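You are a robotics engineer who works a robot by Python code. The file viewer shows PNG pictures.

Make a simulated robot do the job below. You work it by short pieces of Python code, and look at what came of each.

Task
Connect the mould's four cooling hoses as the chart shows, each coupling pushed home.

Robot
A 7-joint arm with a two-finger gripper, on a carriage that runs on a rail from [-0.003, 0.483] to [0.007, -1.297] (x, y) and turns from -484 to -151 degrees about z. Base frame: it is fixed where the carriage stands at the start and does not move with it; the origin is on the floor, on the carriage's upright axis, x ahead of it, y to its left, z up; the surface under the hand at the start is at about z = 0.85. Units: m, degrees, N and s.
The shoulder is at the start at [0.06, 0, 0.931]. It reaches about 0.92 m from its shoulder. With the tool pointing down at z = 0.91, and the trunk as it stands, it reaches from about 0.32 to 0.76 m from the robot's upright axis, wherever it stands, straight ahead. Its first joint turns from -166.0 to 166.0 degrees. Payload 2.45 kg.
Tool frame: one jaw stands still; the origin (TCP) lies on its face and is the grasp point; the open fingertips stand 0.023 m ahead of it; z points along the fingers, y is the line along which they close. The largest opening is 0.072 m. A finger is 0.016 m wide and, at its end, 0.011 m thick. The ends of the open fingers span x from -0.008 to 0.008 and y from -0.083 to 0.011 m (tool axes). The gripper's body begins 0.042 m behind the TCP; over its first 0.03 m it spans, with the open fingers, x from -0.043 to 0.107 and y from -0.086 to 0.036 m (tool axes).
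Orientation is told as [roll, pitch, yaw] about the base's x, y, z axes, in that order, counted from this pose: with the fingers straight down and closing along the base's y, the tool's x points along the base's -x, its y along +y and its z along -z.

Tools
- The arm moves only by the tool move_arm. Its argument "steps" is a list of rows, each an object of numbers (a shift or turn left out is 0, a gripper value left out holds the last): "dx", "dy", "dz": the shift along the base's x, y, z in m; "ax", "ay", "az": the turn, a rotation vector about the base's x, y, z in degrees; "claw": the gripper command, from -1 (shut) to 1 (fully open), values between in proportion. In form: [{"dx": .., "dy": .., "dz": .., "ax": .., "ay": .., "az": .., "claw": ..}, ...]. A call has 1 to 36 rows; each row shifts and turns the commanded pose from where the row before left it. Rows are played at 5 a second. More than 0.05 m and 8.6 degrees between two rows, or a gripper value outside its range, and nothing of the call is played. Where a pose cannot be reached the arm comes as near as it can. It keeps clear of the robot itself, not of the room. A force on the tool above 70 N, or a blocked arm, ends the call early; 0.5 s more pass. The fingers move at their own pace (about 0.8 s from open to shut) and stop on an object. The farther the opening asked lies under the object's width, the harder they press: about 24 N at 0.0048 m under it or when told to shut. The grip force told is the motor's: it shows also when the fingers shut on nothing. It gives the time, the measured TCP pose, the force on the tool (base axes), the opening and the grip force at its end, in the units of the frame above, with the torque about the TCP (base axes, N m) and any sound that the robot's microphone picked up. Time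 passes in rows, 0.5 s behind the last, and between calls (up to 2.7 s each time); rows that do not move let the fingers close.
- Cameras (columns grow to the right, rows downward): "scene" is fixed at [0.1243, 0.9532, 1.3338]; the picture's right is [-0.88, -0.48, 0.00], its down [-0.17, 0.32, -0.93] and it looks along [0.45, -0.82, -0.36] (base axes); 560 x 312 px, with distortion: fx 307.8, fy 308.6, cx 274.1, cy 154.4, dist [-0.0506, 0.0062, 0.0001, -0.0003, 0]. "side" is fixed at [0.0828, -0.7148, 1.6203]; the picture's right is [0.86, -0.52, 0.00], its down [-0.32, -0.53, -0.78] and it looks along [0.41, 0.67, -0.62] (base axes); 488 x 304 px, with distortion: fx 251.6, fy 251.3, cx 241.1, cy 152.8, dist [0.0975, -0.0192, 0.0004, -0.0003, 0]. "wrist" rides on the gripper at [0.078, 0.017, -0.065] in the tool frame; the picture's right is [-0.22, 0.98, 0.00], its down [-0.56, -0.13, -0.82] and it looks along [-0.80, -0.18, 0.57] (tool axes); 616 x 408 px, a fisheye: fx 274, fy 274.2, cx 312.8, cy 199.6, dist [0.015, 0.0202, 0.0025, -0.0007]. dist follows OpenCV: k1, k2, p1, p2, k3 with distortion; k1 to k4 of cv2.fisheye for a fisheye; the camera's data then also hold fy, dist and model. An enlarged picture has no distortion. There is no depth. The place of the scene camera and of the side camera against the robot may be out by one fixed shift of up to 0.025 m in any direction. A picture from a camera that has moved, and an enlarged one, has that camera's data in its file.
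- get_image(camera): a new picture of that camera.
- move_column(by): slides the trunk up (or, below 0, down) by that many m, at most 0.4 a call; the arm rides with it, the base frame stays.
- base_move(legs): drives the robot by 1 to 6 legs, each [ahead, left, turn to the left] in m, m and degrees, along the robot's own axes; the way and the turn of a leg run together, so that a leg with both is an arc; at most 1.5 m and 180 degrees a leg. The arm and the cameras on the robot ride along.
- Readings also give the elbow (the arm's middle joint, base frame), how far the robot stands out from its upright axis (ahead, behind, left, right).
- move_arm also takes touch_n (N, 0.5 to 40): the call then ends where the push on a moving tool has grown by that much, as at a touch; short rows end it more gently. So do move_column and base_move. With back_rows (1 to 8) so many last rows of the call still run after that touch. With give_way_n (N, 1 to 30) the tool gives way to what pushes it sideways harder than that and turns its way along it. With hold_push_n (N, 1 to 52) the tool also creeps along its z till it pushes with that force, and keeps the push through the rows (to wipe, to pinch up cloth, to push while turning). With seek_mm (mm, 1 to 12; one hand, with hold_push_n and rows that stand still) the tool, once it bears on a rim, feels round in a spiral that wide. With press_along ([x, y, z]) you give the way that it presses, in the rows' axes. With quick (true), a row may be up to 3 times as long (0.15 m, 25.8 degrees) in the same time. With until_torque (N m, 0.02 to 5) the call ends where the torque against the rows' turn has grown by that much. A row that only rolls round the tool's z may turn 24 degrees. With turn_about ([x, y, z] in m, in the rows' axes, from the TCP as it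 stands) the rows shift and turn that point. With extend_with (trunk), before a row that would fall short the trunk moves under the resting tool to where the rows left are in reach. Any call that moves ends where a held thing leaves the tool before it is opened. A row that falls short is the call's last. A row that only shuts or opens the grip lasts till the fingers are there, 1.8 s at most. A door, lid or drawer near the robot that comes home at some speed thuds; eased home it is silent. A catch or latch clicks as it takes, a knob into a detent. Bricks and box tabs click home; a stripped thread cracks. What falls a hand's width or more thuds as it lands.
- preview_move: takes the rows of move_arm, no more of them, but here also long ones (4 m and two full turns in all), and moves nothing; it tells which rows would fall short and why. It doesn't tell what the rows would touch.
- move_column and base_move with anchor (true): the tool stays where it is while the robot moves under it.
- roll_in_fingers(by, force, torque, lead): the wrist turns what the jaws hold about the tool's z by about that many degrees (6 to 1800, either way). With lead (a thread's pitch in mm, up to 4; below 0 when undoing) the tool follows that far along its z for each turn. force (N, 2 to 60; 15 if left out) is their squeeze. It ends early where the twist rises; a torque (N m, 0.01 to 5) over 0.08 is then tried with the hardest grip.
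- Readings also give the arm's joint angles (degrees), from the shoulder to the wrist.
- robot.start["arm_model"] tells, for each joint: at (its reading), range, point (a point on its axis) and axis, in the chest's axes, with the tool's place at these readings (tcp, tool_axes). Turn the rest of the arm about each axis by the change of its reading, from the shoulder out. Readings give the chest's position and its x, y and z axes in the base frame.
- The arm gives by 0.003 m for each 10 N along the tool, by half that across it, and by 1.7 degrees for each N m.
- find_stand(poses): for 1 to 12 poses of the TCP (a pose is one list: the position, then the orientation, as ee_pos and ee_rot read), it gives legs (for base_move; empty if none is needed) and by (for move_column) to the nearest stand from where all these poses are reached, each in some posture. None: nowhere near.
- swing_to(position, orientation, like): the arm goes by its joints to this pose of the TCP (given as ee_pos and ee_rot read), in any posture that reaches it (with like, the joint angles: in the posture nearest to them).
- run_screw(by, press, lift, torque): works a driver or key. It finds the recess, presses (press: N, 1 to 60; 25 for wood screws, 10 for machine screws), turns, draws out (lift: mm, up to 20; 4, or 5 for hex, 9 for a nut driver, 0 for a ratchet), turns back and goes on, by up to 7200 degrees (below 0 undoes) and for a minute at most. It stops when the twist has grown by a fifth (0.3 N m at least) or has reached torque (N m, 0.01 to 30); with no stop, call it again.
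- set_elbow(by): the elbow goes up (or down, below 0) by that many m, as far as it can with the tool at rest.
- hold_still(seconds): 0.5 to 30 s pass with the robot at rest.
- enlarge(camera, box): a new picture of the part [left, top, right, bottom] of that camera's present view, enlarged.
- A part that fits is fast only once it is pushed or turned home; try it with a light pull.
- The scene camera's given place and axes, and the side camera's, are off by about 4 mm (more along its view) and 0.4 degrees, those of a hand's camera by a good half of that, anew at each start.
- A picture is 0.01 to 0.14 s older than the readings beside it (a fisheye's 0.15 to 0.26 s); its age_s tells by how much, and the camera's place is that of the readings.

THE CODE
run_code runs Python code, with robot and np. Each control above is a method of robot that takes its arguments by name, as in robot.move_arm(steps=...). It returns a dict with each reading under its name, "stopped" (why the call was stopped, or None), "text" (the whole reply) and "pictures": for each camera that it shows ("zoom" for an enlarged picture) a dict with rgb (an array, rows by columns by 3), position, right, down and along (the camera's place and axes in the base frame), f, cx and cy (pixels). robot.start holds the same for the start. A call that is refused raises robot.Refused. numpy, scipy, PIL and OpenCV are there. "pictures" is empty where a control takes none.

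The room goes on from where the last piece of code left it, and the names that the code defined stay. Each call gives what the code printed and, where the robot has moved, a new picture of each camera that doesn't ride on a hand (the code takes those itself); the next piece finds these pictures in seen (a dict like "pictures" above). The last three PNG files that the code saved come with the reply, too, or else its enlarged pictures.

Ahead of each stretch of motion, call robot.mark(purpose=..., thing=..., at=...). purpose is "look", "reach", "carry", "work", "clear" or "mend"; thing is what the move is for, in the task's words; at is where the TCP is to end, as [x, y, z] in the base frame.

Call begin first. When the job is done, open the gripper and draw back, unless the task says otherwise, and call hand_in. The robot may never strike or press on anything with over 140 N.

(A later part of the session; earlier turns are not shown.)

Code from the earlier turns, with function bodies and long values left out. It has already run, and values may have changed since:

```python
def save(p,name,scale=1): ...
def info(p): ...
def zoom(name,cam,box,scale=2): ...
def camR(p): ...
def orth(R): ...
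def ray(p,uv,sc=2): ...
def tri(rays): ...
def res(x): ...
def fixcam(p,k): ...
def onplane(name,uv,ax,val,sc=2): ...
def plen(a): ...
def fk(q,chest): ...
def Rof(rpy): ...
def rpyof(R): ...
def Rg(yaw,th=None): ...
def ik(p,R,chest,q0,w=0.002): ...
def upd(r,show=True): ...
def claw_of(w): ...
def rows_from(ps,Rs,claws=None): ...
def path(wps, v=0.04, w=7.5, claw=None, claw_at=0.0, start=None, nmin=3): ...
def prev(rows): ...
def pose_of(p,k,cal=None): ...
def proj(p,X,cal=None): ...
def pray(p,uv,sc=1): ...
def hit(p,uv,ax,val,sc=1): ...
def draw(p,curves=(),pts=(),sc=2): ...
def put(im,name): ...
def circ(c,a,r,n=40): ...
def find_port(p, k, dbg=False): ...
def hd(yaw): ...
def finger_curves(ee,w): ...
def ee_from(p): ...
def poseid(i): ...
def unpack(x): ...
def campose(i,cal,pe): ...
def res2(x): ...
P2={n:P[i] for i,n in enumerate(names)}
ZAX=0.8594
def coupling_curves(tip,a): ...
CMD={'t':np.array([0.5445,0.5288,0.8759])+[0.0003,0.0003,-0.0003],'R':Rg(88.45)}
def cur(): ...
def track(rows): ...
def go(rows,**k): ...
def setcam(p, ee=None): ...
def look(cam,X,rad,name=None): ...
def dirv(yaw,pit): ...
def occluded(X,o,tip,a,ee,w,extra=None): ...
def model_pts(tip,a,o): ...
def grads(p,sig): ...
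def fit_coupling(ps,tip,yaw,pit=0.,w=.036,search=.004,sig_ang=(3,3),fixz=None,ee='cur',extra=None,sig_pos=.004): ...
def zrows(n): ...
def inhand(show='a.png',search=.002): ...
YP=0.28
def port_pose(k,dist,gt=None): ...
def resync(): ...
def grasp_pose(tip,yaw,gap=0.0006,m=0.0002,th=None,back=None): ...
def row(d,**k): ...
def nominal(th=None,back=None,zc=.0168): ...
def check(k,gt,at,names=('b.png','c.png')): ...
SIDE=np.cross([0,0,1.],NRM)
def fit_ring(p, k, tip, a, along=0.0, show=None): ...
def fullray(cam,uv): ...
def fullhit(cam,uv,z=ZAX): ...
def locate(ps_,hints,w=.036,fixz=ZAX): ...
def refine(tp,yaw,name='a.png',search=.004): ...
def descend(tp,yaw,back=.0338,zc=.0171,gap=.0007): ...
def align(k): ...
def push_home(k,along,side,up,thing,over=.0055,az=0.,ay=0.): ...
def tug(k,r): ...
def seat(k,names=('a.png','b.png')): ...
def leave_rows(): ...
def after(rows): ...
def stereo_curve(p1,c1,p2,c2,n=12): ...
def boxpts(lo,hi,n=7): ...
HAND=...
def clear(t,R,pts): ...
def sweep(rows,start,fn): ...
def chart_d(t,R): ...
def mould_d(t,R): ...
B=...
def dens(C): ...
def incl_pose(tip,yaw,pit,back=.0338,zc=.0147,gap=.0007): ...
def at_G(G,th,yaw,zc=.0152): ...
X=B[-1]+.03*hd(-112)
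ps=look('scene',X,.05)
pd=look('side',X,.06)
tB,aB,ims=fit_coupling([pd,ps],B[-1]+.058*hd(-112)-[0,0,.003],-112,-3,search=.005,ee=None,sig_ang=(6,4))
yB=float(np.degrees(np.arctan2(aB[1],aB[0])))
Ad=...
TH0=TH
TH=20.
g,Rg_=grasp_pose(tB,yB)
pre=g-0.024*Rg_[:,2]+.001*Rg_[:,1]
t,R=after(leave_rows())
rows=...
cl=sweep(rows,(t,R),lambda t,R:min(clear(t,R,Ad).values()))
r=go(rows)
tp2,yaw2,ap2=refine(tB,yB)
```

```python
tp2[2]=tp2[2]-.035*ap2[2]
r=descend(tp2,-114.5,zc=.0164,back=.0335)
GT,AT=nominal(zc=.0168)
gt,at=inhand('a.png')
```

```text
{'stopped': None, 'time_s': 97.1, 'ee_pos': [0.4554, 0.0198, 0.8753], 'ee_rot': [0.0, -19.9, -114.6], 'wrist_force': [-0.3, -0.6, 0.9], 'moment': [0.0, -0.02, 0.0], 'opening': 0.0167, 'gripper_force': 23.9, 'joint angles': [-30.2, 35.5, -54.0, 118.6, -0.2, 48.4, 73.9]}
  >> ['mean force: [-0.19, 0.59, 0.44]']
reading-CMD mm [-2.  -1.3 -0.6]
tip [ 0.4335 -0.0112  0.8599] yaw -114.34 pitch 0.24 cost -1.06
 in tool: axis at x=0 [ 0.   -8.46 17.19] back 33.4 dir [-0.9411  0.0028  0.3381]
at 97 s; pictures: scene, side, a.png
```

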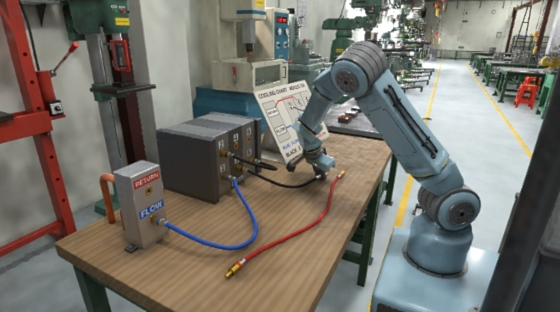

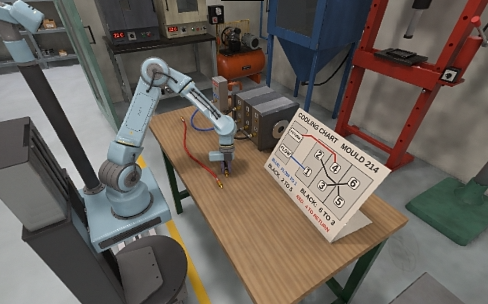

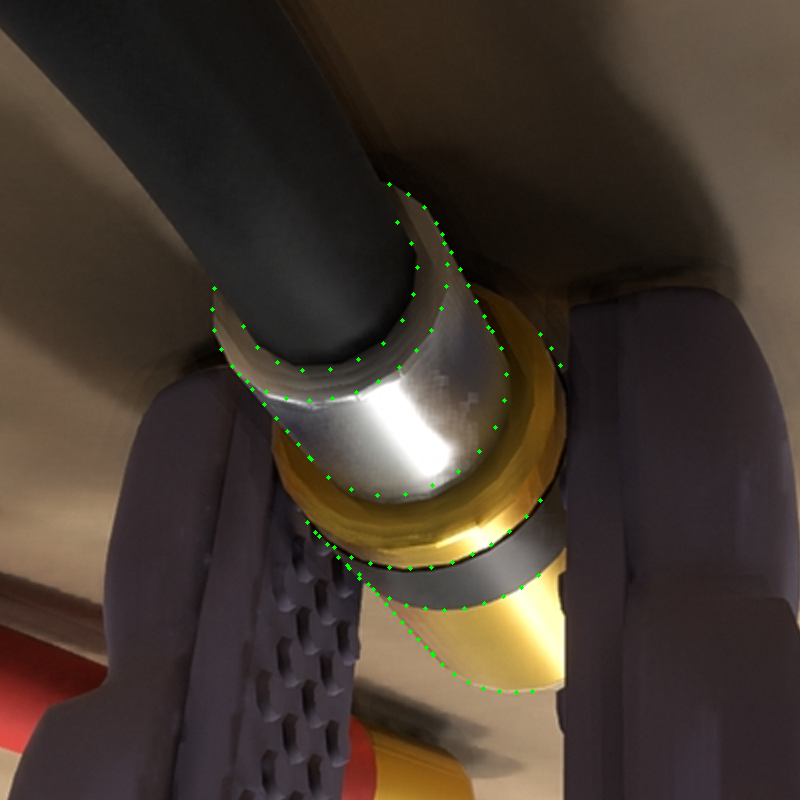

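```python
GT,AT=nominal(back=.0333,zc=.0171)
t,R=cur(); pre=port_pose('6',0.012)+[0,.0004,.0009]
rows=[row([0,0,.003]),row([0,0,.007])]; st=(t+[0,0,.010],R)
rows+=path([at_G([.452,.02,.892],22,-108,.017),at_G([.478,.026,.925],26,-86,.017),at_G([.535,.055,.965],26,-48,.017),at_G([.592,.114,.988],21,-10,.017),(pre,[0,-TH,YP])],v=0.02,w=5.3,start=st)+zrows(2); prev(rows)
print(sweep(rows,(t,R),mould_d)); print(sweep(rows,(t,R),lambda t,R:min(clear(t,R,Ad).values())))
robot.mark(purpose='carry',thing='black hose from port 3 to port 6',at=pre.tolist())
r=go(rows)
if r['stopped']: resync()
gt,at=align('6')
put(draw(look('side',[.56,.17,.94],.13)),'a.png')
```

```text
28 every row is in reach
[122, 122, 125, 131, 139, 143, 141, 139, 135, 132, 126, 119, 113, 107, 101, 94, 88, 82, 76, 72, 70, 65, 57, 45, 34, 29, 29, 29]
[27, 26, 25, 27, 29, 31, 33, 36, 41, 47, 52, 58, 64, 69, 73, 77, 72, 68, 65, 63, 62, 64, 66, 67, 68, 68, 68, 68]
{'stopped': None, 'time_s': 102.8, 'ee_pos': [0.617, 0.1332, 1.0045], 'ee_rot': [-0.1, -19.9, 0.4], 'wrist_force': [0.1, -0.3, -0.6], 'moment': [-0.02, -0.03, -0.01], 'opening': 0.0167, 'gripper_force': 23.8, 'joint angles': [-8.3, 23.1, -13.9, 94.7, -3.5, 50.3, -23.1]}
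  >> ['mean force: [0.0, -0.92, 0.11]']
reading-CMD mm [-1.9 -2.6 -2.5]
tip [0.6585 0.1275 0.9909] yaw 0.09 pitch 0.23 cost -0.91
 in tool: axis at x=0 [ 0.   -8.42 17.28] back 33.6 dir [-0.9411 -0.0032  0.3382]
tip [0.6583 0.1248 0.9891] yaw 0.02 pitch 0.42 cost -1.61
 in tool: axis at x=0 [  0.   -11.09  19.32] back 32.7 dir [-0.9422 -0.0045  0.335 ]
hand model along -11.7 side 0.38 up 0.86
fixed cams along -11.8 side -2.34 up -0.94
wrist ring [1.7863 2.2055] tip rel port: side -1.41 up -1.34
3 [-0.01  1.86  1.56] 20.2 25.4
4 [-0.01  1.39  2.26] 20.6 20.9
5 [-0.01  1.81  2.09] 19.9 23.2
at 103 s; pictures: scene, side, b.png, c.png, a.png
```

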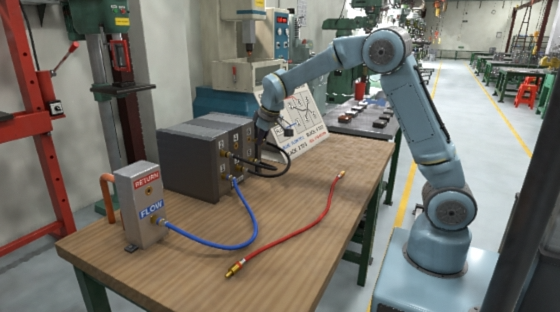

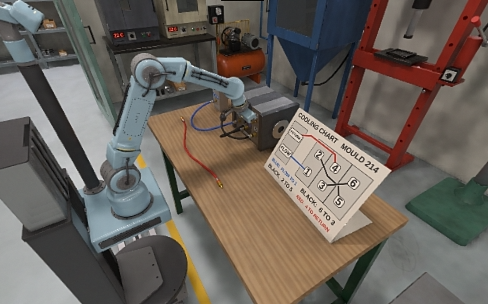

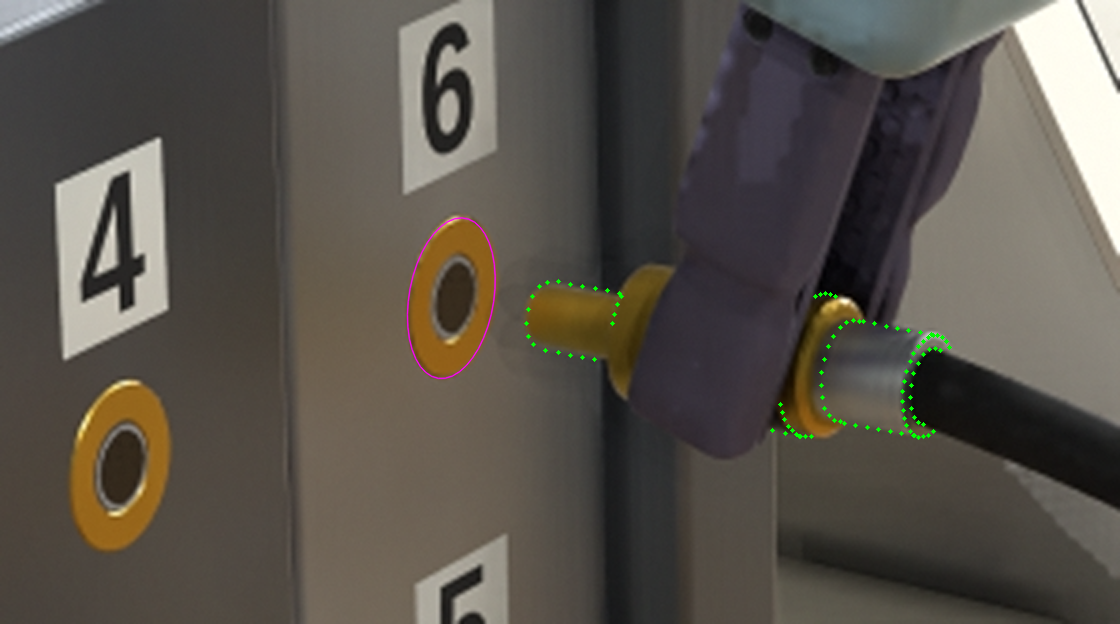

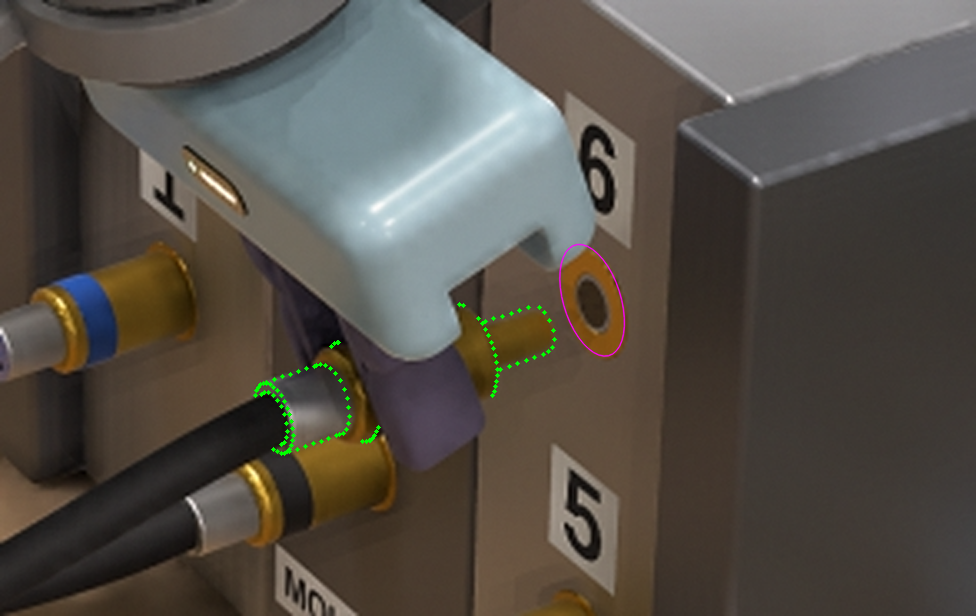

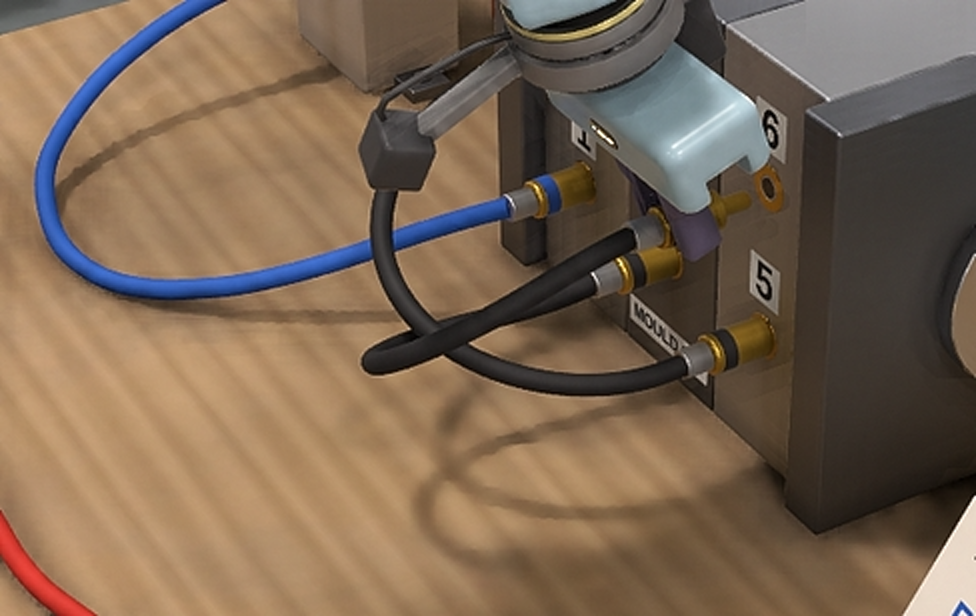

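```python
CMD['t']=CMD['t']+[-.0005,-.0018,-.0015]
r=push_home('6',-11.8,-2.0,-1.1,'push the black coupling home in port 6',az=.2,over=.005)
if 'snap' in r['text'] and not r['stopped']: r=tug('6',r)
else: seat('6')
```

```text
{'stopped': None, 'time_s': 105.2, 'ee_pos': [0.6457, 0.1359, 1.0067], 'ee_rot': [0.0, -19.3, -0.1], 'wrist_force': [-14.1, -3.7, -0.7], 'moment': [-0.05, 0.23, -0.17], 'opening': 0.0167, 'gripper_force': 23.5, 'joint angles': [-8.0, 27.3, -13.8, 87.6, -4.6, 54.8, -23.3]}
  >> ['heard: snap']
reading-CMD mm [-5.5 -0.3  0.1]
travel mm 27.286888416541967 of 27.8
{'stopped': None, 'time_s': 106.1, 'ee_pos': [0.6454, 0.1356, 1.0062], 'ee_rot': [-0.4, -20.0, 0.6], 'wrist_force': [9.0, -4.2, -1.1], 'moment': [-0.03, -0.09, -0.06], 'opening': 0.0167, 'gripper_force': 23.6, 'joint angles': [-7.9, 26.7, -13.6, 88.7, -4.2, 53.1, -23.5]}
  >> ['mean force: [9.15, -4.69, -2.57]']
reading-CMD mm [ 2.1 -0.6 -0.4]
at 106 s; pictures: scene, side, a.png, b.png
```

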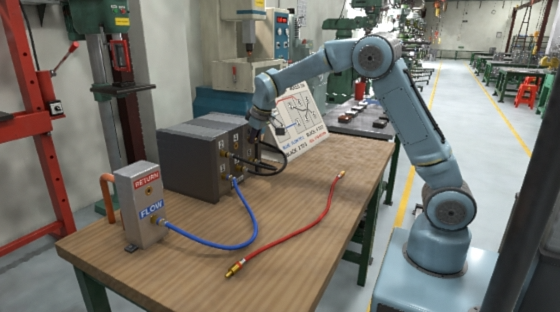

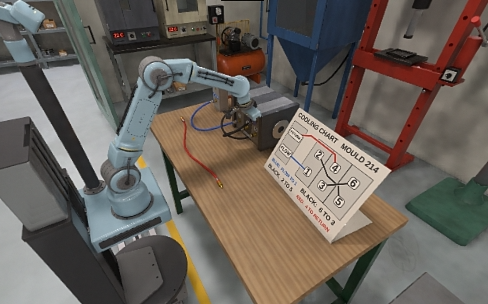

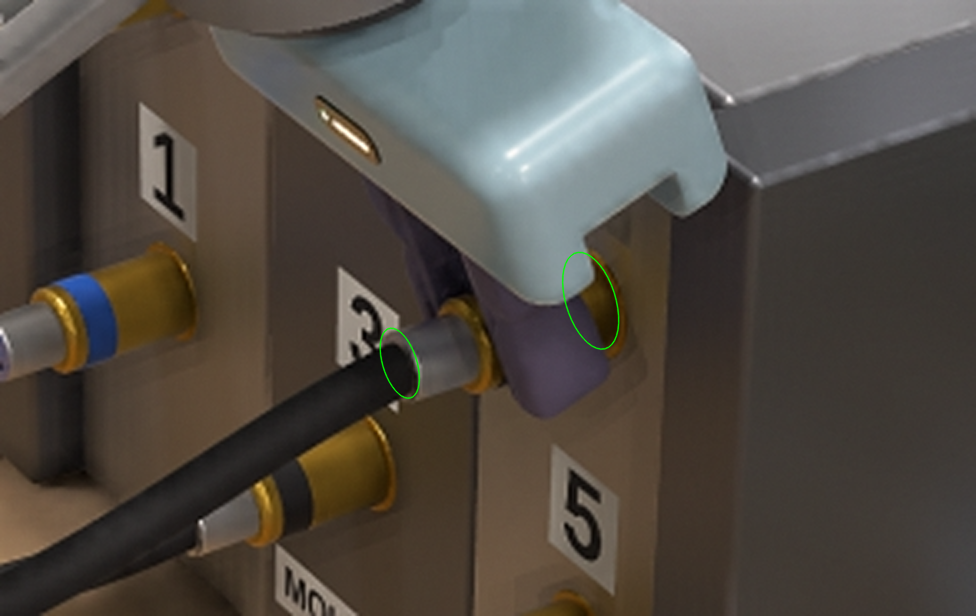

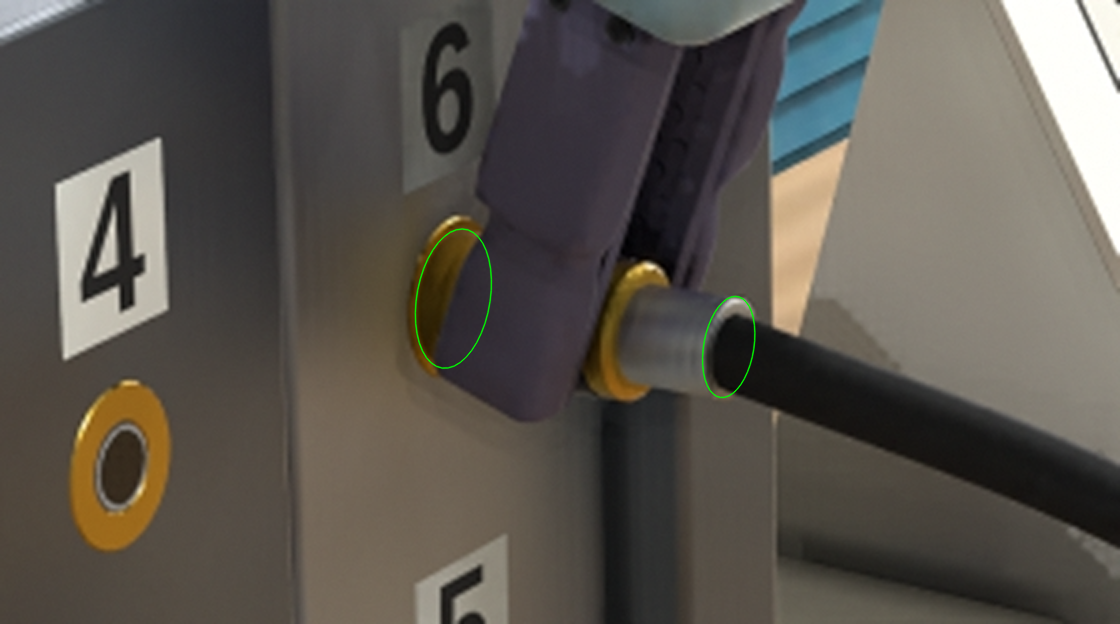

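```python
ps=look('scene',[.52,.42,.88],.15); pd=look('side',[.52,.42,.88],.19); put(draw(ps),'a.png'); put(draw(pd),'b.png')
qs=look('scene',P2['Rp']-.03*hd(84.5),.045); qd=look('side',P2['Rp']-.03*hd(84.5),.05)
tR,aR,ims=fit_coupling([qs,qd],P2['Rp'],84.5,0,search=0,ee=None,fixz=ZAX); put(ims[0],'c.png'); yR=float(np.degrees(np.arctan2(aR[1],aR[0])))
```

```text
tip [0.4478 0.5669 0.8581] yaw 83.88 pitch -0.62 cost -3.92
at 106 s; pictures: a.png, b.png, c.png
```

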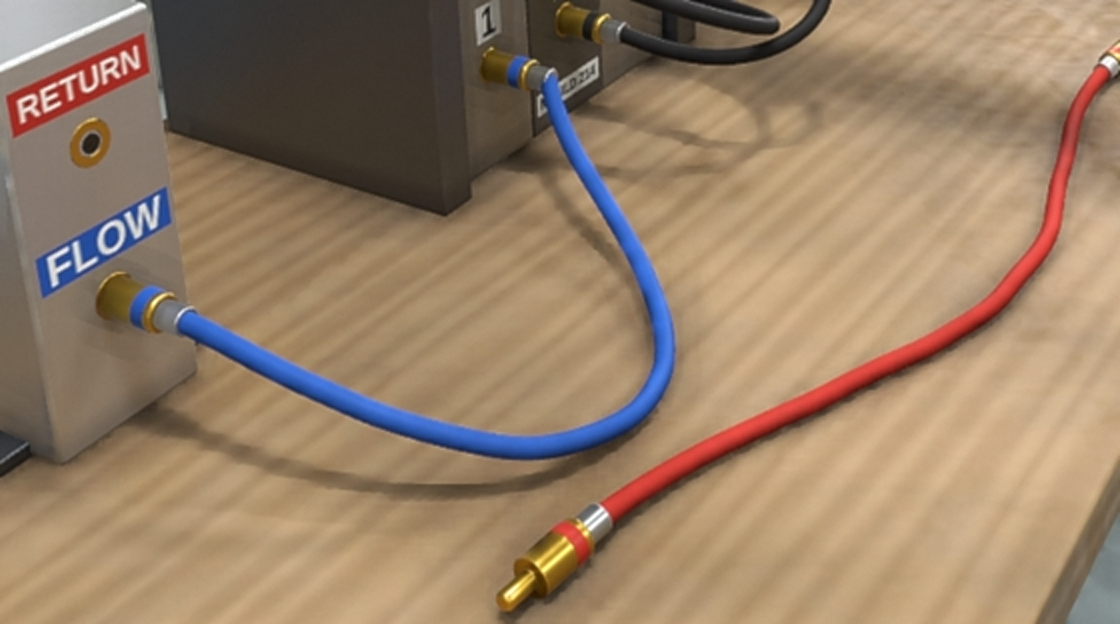

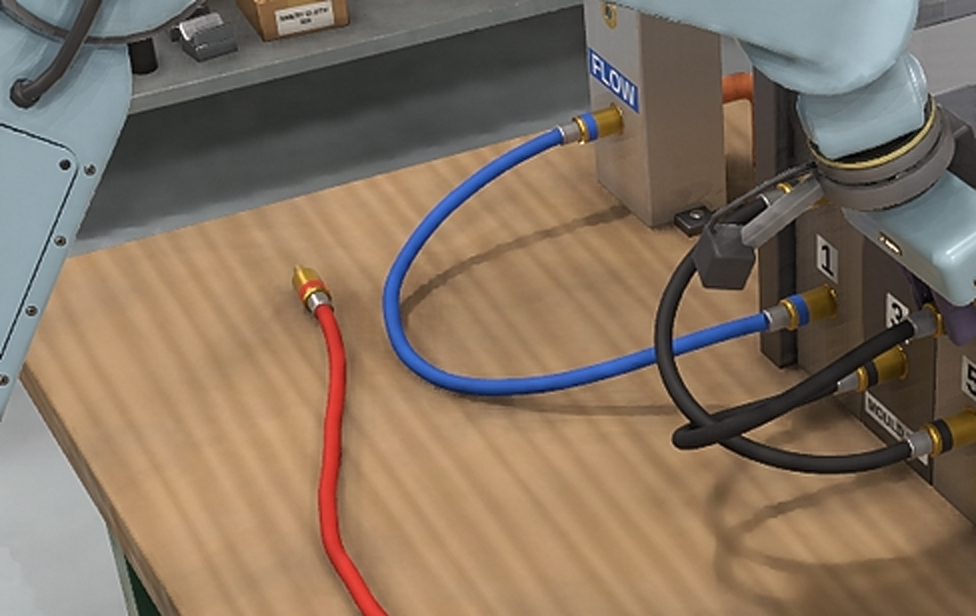

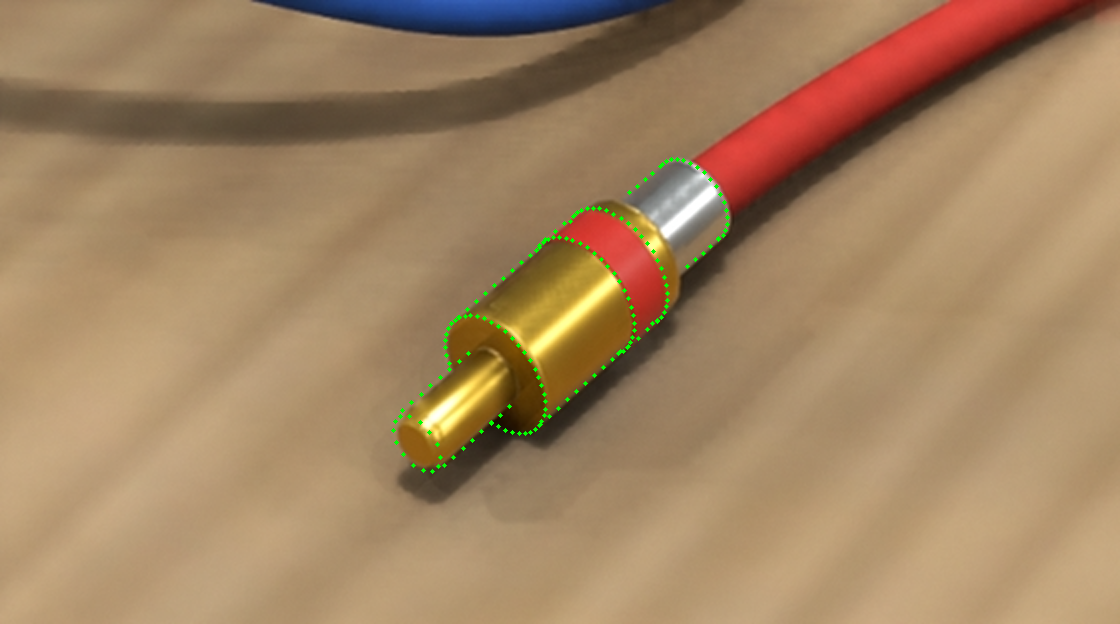

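```python
BL=stereo_curve(ps,[(187,322),(250,357),(330,396),(420,430),(520,448),(600,433),(650,395),(665,340),(645,275),(610,210),(575,150),(555,110),(550,80)],pd,[(562,136),(510,160),(460,195),(415,245),(392,295),(398,345),(435,376),(490,387),(560,381),(650,358),(710,337),(767,322)],n=16); print(BL.T,plen(BL)); BLd=dens(BL)
B2d=dens(np.array([[.628,.202,.915],[.57,.205,.905],[.52,.19,.915],[.505,.165,.94],[.525,.137,.968],[.57,.127,.985],[.628,.127,.99]]))
OB=np.vstack([Ad,B2d,BLd])
TH=20.
HANDO=dict(HAND); HANDO['fing']=np.vstack([boxpts([-.008,0,-.042],[.008,.011,.023],5),boxpts([-.008,-.047,-.042],[.008,-.036,.023],5)])
def clearo(t,R,pts): return {k:round(1000*float(np.linalg.norm((t+v@R.T)[:,None]-pts[None],axis=2).min())) for k,v in HANDO.items()}
g,Rg_=grasp_pose(tR,yR); pre=g-0.024*Rg_[:,2]+.001*Rg_[:,1]; print(clearo(g,Rg_,BLd))
t,R=after(leave_rows())
rows=path([(t-.036*R[:,2]+.001*SIDE,[0,-TH,0]),([.56,.235,1.045],[0,-TH,22]),(g-.075*Rg_[:,2]+[.008,-.02,0],[0,-TH,yR-7]),(pre,[0,-TH,yR])],v=0.045,start=(t,R))+zrows(2); prev(leave_rows()+rows)
print(sweep(rows,(t,R),lambda t,R:min(clearo(t,R,OB).values())),sweep(rows,(t,R),mould_d))
```

```text
[[0.6273 0.5962 0.5658 0.537  0.5104 0.4878 0.4725 0.4669 0.4728 0.4873 0.5085 0.5327 0.5578 0.5833 0.6081 0.6288]
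 [0.5454 0.5455 0.5417 0.5337 0.5206 0.5012 0.4747 0.4441 0.4133 0.3854 0.3626 0.3438 0.3272 0.312  0.2967 0.2764]
 [0.9144 0.9092 0.9015 0.8917 0.8808 0.8705 0.8629 0.858  0.8557 0.8578 0.8631 0.8704 0.8796 0.8906 0.9023 0.9149]] 0.4728443600990309
{'body': 34, 'box': 72, 'ring': 77, 'cam': 67, 'arm': 94, 'fing': 17}
19 every row is in reach
[21, 32, 31, 50, 54, 52, 42, 49, 77, 85, 101, 77, 43, 17, 17, 17, 17] [13, 35, 55, 71, 85, 92, 99, 103, 102, 112, 134, 153, 148, 149, 151, 151, 151]
at 106 s; pictures: scene, side
```

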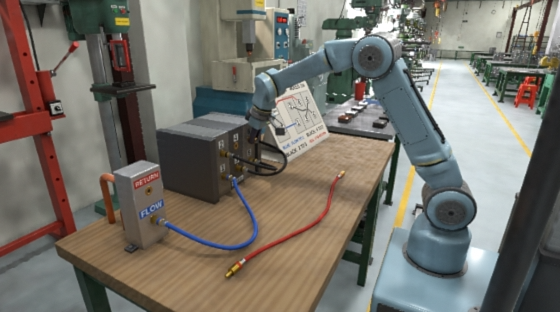

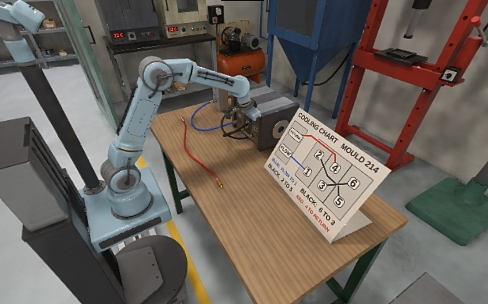

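```python
robot.mark(purpose='clear',thing='black coupling in port 6',at=(t-.036*R[:,2]).tolist())
r=go(leave_rows())
robot.mark(purpose='reach',thing='red hose, coupling near the manifold',at=g.tolist())
r=go(rows)
tp2,yaw2,ap2=refine(tR,yR)
```

```text
{'stopped': None, 'time_s': 106.9, 'ee_pos': [0.6456, 0.1385, 1.0079], 'ee_rot': [-0.2, -20.2, 0.7], 'wrist_force': [0.1, 0.2, 0.2], 'moment': [0.01, 0.01, 0.02], 'opening': 0.0354, 'gripper_force': 0.0, 'joint angles': [-8.2, 26.7, -13.6, 88.5, -4.3, 53.3, -23.1]}
reading-CMD mm [-0.6  0.3  1.3]
{'stopped': None, 'time_s': 110.3, 'ee_pos': [0.4331, 0.523, 0.896], 'ee_rot': [-0.1, -19.9, 84.0], 'wrist_force': [0.2, -0.9, -0.1], 'moment': [-0.01, 0.03, 0.02], 'opening': 0.0354, 'gripper_force': 0.1, 'joint angles': [-28.8, 29.0, 15.6, 107.0, 2.1, 35.5, -60.5]}
  >> ['mean force: [0.51, -0.38, -0.35]']
reading-CMD mm [ 0.8  1.6 -1.4]
tip [0.4459 0.5652 0.8602] yaw 84.08 pitch 0.03 cost -1.45
 in tool: axis at x=0 [-0.   -8.98 39.61] back 31.4 dir [-0.9399  0.0035  0.3415]
at 110 s; pictures: scene, side, a.png
```

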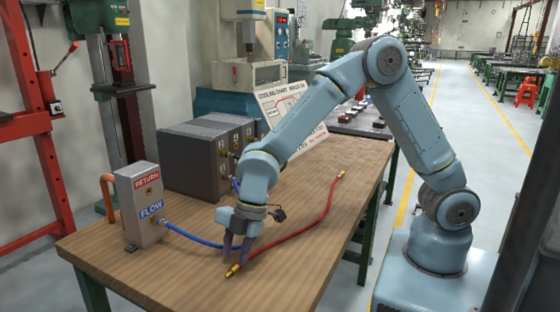

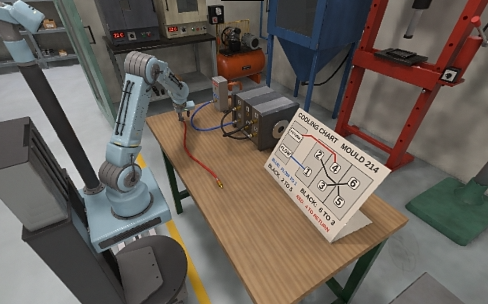

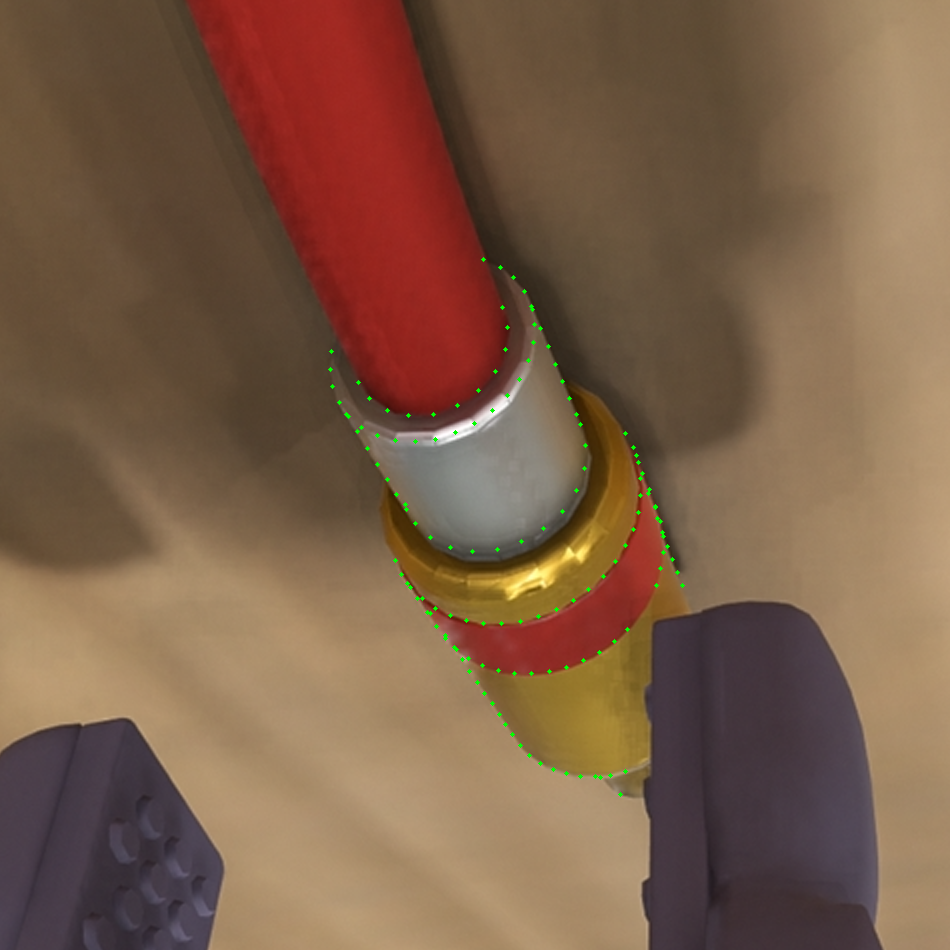

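```python
tp2[2]=tp2[2]-.035*ap2[2]
r=descend(tp2,84.0,zc=.0163,back=.0332)
GT,AT=nominal(zc=.0168)
gt,at=inhand('a.png')
```

```text
{'stopped': None, 'time_s': 112.2, 'ee_pos': [0.4307, 0.5289, 0.8765], 'ee_rot': [-0.1, -20.0, 83.9], 'wrist_force': [0.7, -0.4, -0.2], 'moment': [0.0, -0.03, 0.0], 'opening': 0.0165, 'gripper_force': 23.6, 'joint angles': [-29.5, 31.2, 15.6, 107.4, 2.8, 32.2, -59.4]}
  >> ['mean force: [0.24, -0.12, 0.44]']
reading-CMD mm [-1.5  1.3  1. ]
tip [0.4453 0.5658 0.8582] yaw 83.22 pitch -0.28 cost -1.13
 in tool: axis at x=0 [-0.   -8.54 18.21] back 33.1 dir [-0.9379 -0.0136  0.3465]
at 112 s; pictures: scene, side, a.png
```

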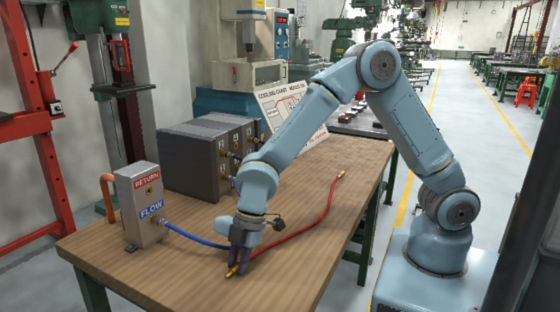

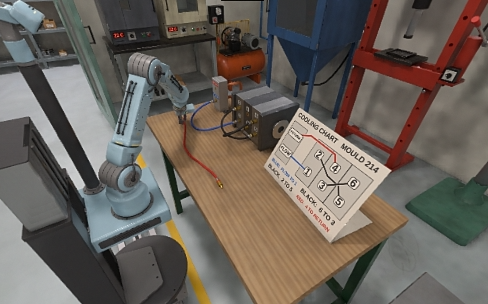

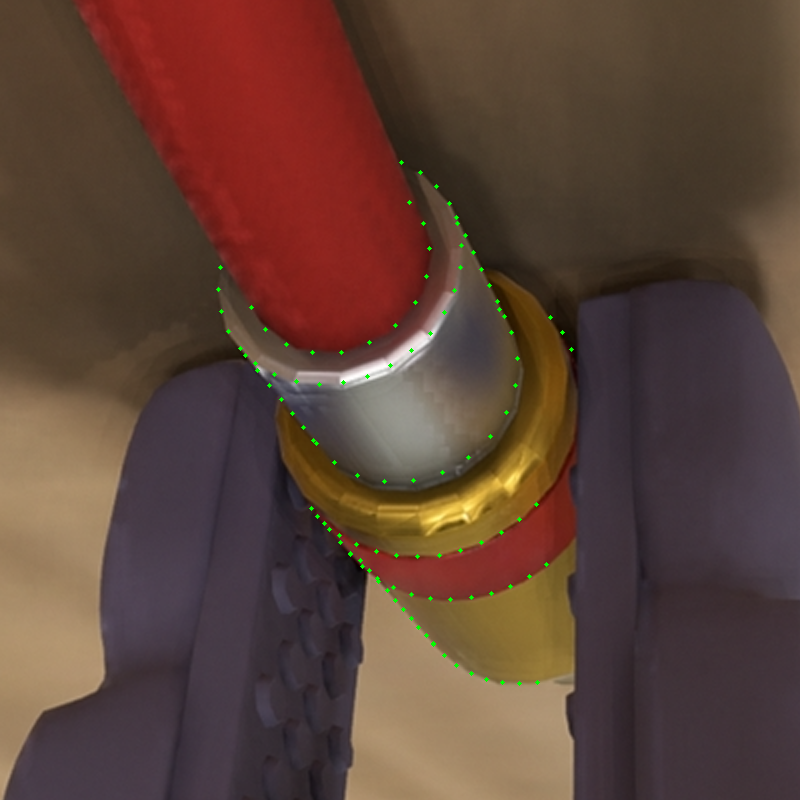

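```python
t,R=cur()
r=go([row(R@[0,0,.0008],claw=claw_of(.022)),row(R@[0,0,.001])]+zrows(1)+[dict(claw=-1)])
gt,at=inhand('a.png')
```

```text
{'stopped': None, 'time_s': 113.6, 'ee_pos': [0.431, 0.5279, 0.8737], 'ee_rot': [-0.2, -20.0, 84.0], 'wrist_force': [0.1, -0.4, 2.3], 'moment': [-0.02, 0.04, 0.0], 'opening': 0.0165, 'gripper_force': 24.0, 'joint angles': [-29.4, 31.3, 15.7, 107.5, 2.9, 31.8, -59.4]}
  >> ['mean force: [0.33, -0.19, 2.81]']
reading-CMD mm [-1.3 -0.3 -0.1]
tip [0.4454 0.5664 0.8576] yaw 83.40 pitch -0.54 cost -1.08
 in tool: axis at x=0 [ 0.   -8.75 16.95] back 33.5 dir [-0.9364 -0.0105  0.3508]
at 114 s; pictures: scene, side, a.png
```

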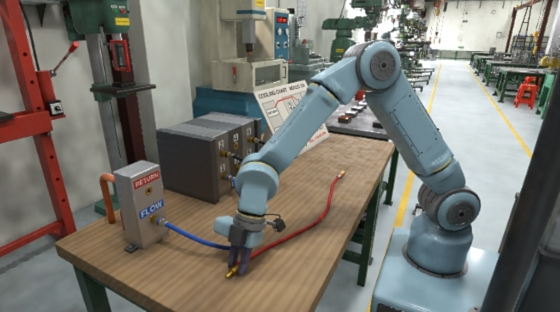

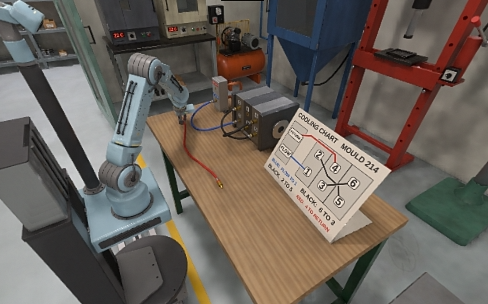

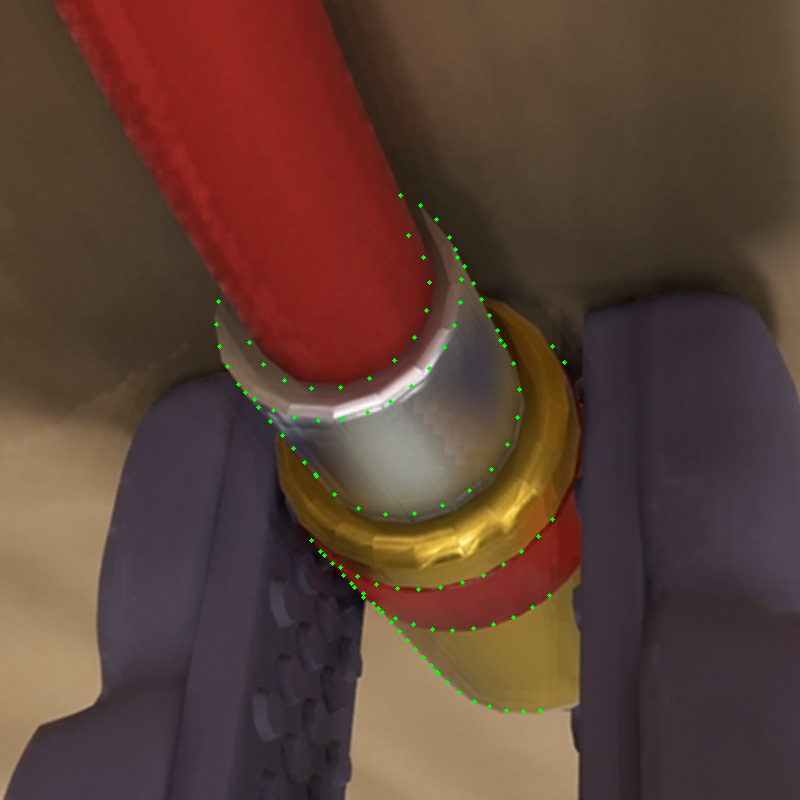

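```python
GT,AT=nominal(back=.0333,zc=.017)
t,R=cur(); pre=port_pose('R',0.012)+[-.001,-.0008,.0005]
rows=[row([0,0,.003]),row([0,0,.007])]; st=(t+[0,0,.010],R)
rows+=path([(t+[.008,.006,.042],[0,-TH,80]),([.50,.549,.975],[0,-TH,58]),([.562,.555,1.003],[0,-TH,25]),(pre-[.02,0,0],[0,-TH,5]),(pre,[0,-TH,YP])],v=0.02,w=5.3,start=st)+zrows(2); prev(rows)
print(sweep(rows,(t,R),mould_d)); print(sweep(rows,(t,R),lambda t,R:min(clear(t,R,OB).values())))
robot.mark(purpose='carry',thing='red hose coupling to RETURN',at=pre.tolist())
r=go(rows)
if r['stopped']: resync()
gt,at=align('R')
```

```text
23 every row is in reach
[151, 151, 149, 145, 138, 127, 114, 102, 93, 85, 80, 76, 73, 71, 71, 71, 70, 64, 56, 44, 37, 37, 37]
[32, 33, 34, 35, 40, 45, 50, 55, 59, 63, 66, 69, 71, 73, 74, 74, 74, 74, 72, 70, 69, 69, 69]
{'stopped': None, 'time_s': 118.3, 'ee_pos': [0.615, 0.5545, 1.0066], 'ee_rot': [-0.1, -19.6, 0.4], 'wrist_force': [0.2, -0.8, -0.6], 'moment': [-0.04, -0.02, 0.05], 'opening': 0.0165, 'gripper_force': 23.2, 'joint angles': [-48.8, 46.2, -22.3, 54.2, -16.5, 77.1, 11.6]}
  >> ['mean force: [-0.42, -0.41, -0.62]']
reading-CMD mm [-1.1 -0.1 -0.2]
tip [0.6557 0.5467 0.9909] yaw 0.82 pitch 0.09 cost -1.08
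 in tool: axis at x=0 [ 0.   -8.37 16.97] back 33.8 dir [-0.9402  0.0095  0.3405]
tip [0.6568 0.5464 0.9908] yaw 0.76 pitch -0.31 cost -2.04
 in tool: axis at x=0 [ 0.   -8.69 16.82] back 35.0 dir [-0.9378  0.0084  0.3471]
hand model along -12.5 side -0.35 up 0.59
fixed cams along -11.4 side -0.69 up 0.48
wrist ring [-0.7842 -0.2281] tip rel port: side 0.44 up 0.82
F [ 0.   -0.97 -1.59] 20.0 25.2
at 118 s; pictures: scene, side, b.png, c.png, a.png
```

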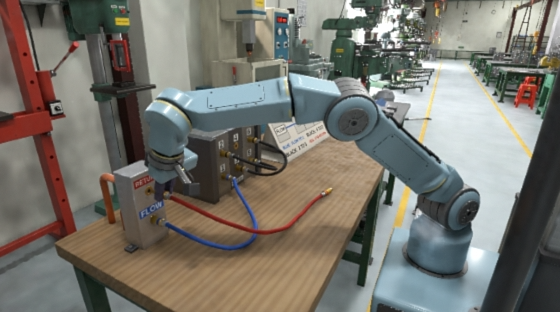

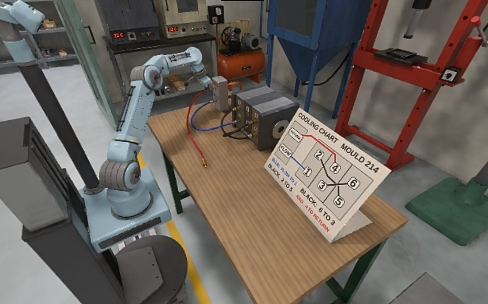

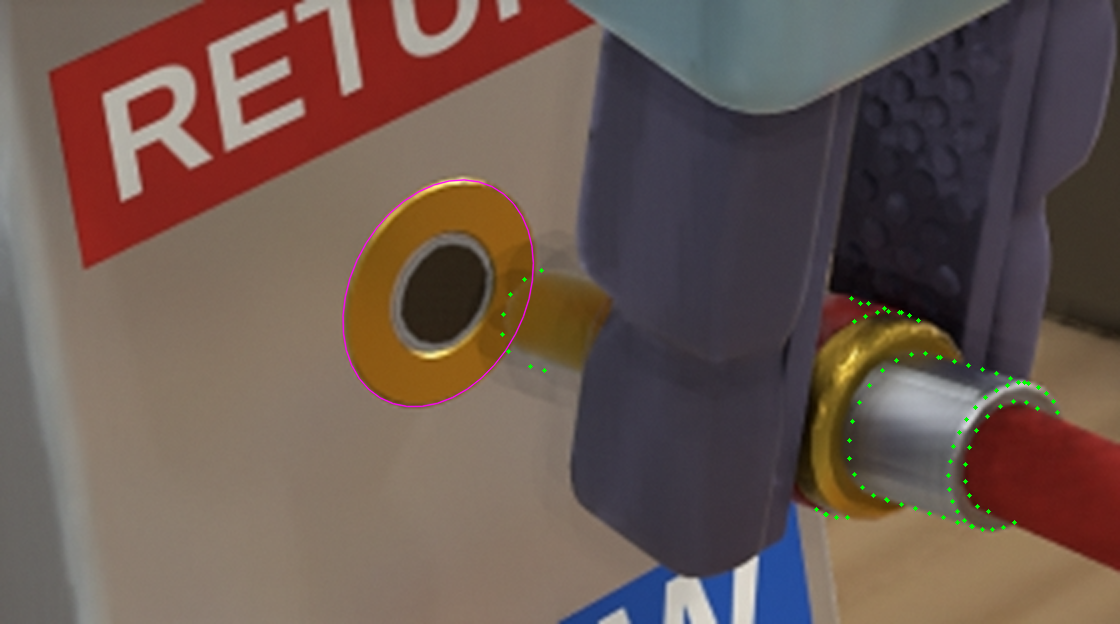

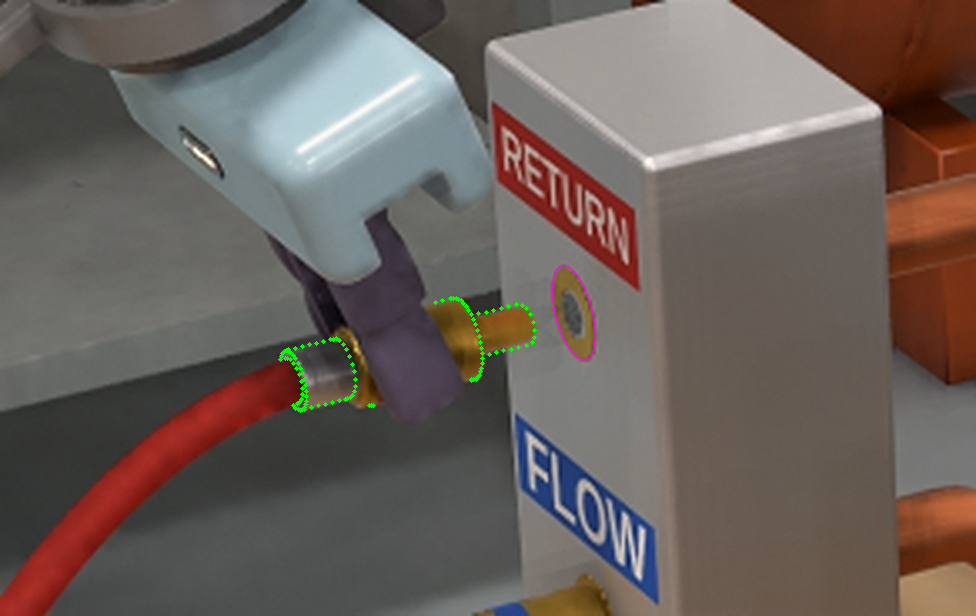

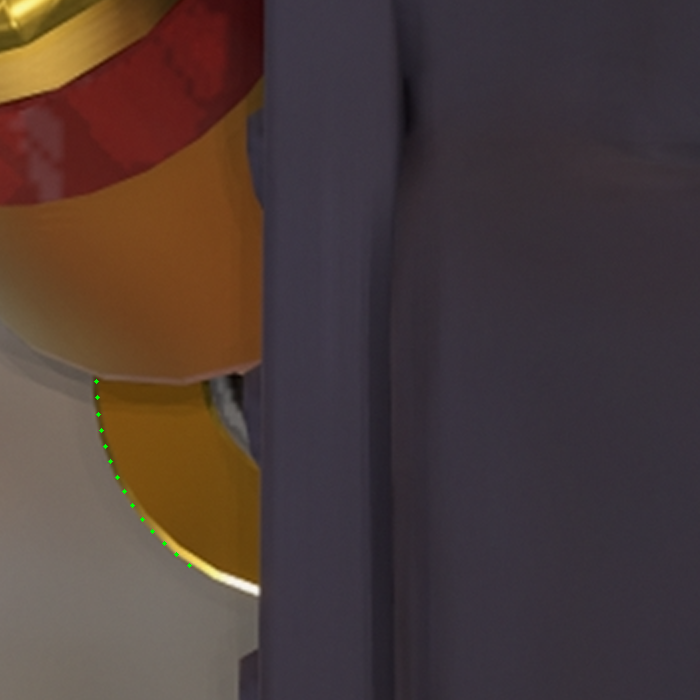

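```python
r=push_home('R',-11.5,-0.1,0.65,'push the red coupling home in RETURN',az=-.4,over=.005)
if 'snap' in r['text'] and not r['stopped']: r=tug('R',r)
else: seat('R')
put(draw(look('side',[.45,.25,.88],.22)),'c.png')
```

```text
{'stopped': None, 'time_s': 121.0, 'ee_pos': [0.6448, 0.5552, 1.0067], 'ee_rot': [0.0, -19.2, -0.4], 'wrist_force': [-14.0, -2.8, -1.5], 'moment': [-0.06, 0.21, -0.15], 'opening': 0.0165, 'gripper_force': 24.2, 'joint angles': [-45.1, 52.0, -22.0, 42.2, -17.7, 85.2, 8.0]}
  >> ['heard: snap']
reading-CMD mm [-3.8  0.4  0.6]
travel mm 28.735166984681083 of 27.5
{'stopped': None, 'time_s': 122.0, 'ee_pos': [0.6437, 0.5545, 1.0056], 'ee_rot': [0.1, -20.2, 0.3], 'wrist_force': [7.4, 2.2, 0.4], 'moment': [0.01, -0.14, 0.16], 'opening': 0.0165, 'gripper_force': 23.7, 'joint angles': [-45.7, 50.7, -21.9, 45.2, -17.2, 81.8, 8.9]}
  >> ['mean force: [8.42, 2.61, 0.19]']
reading-CMD mm [ 3.1 -0.3 -0.5]
at 122 s; pictures: scene, side, a.png, b.png, c.png
```

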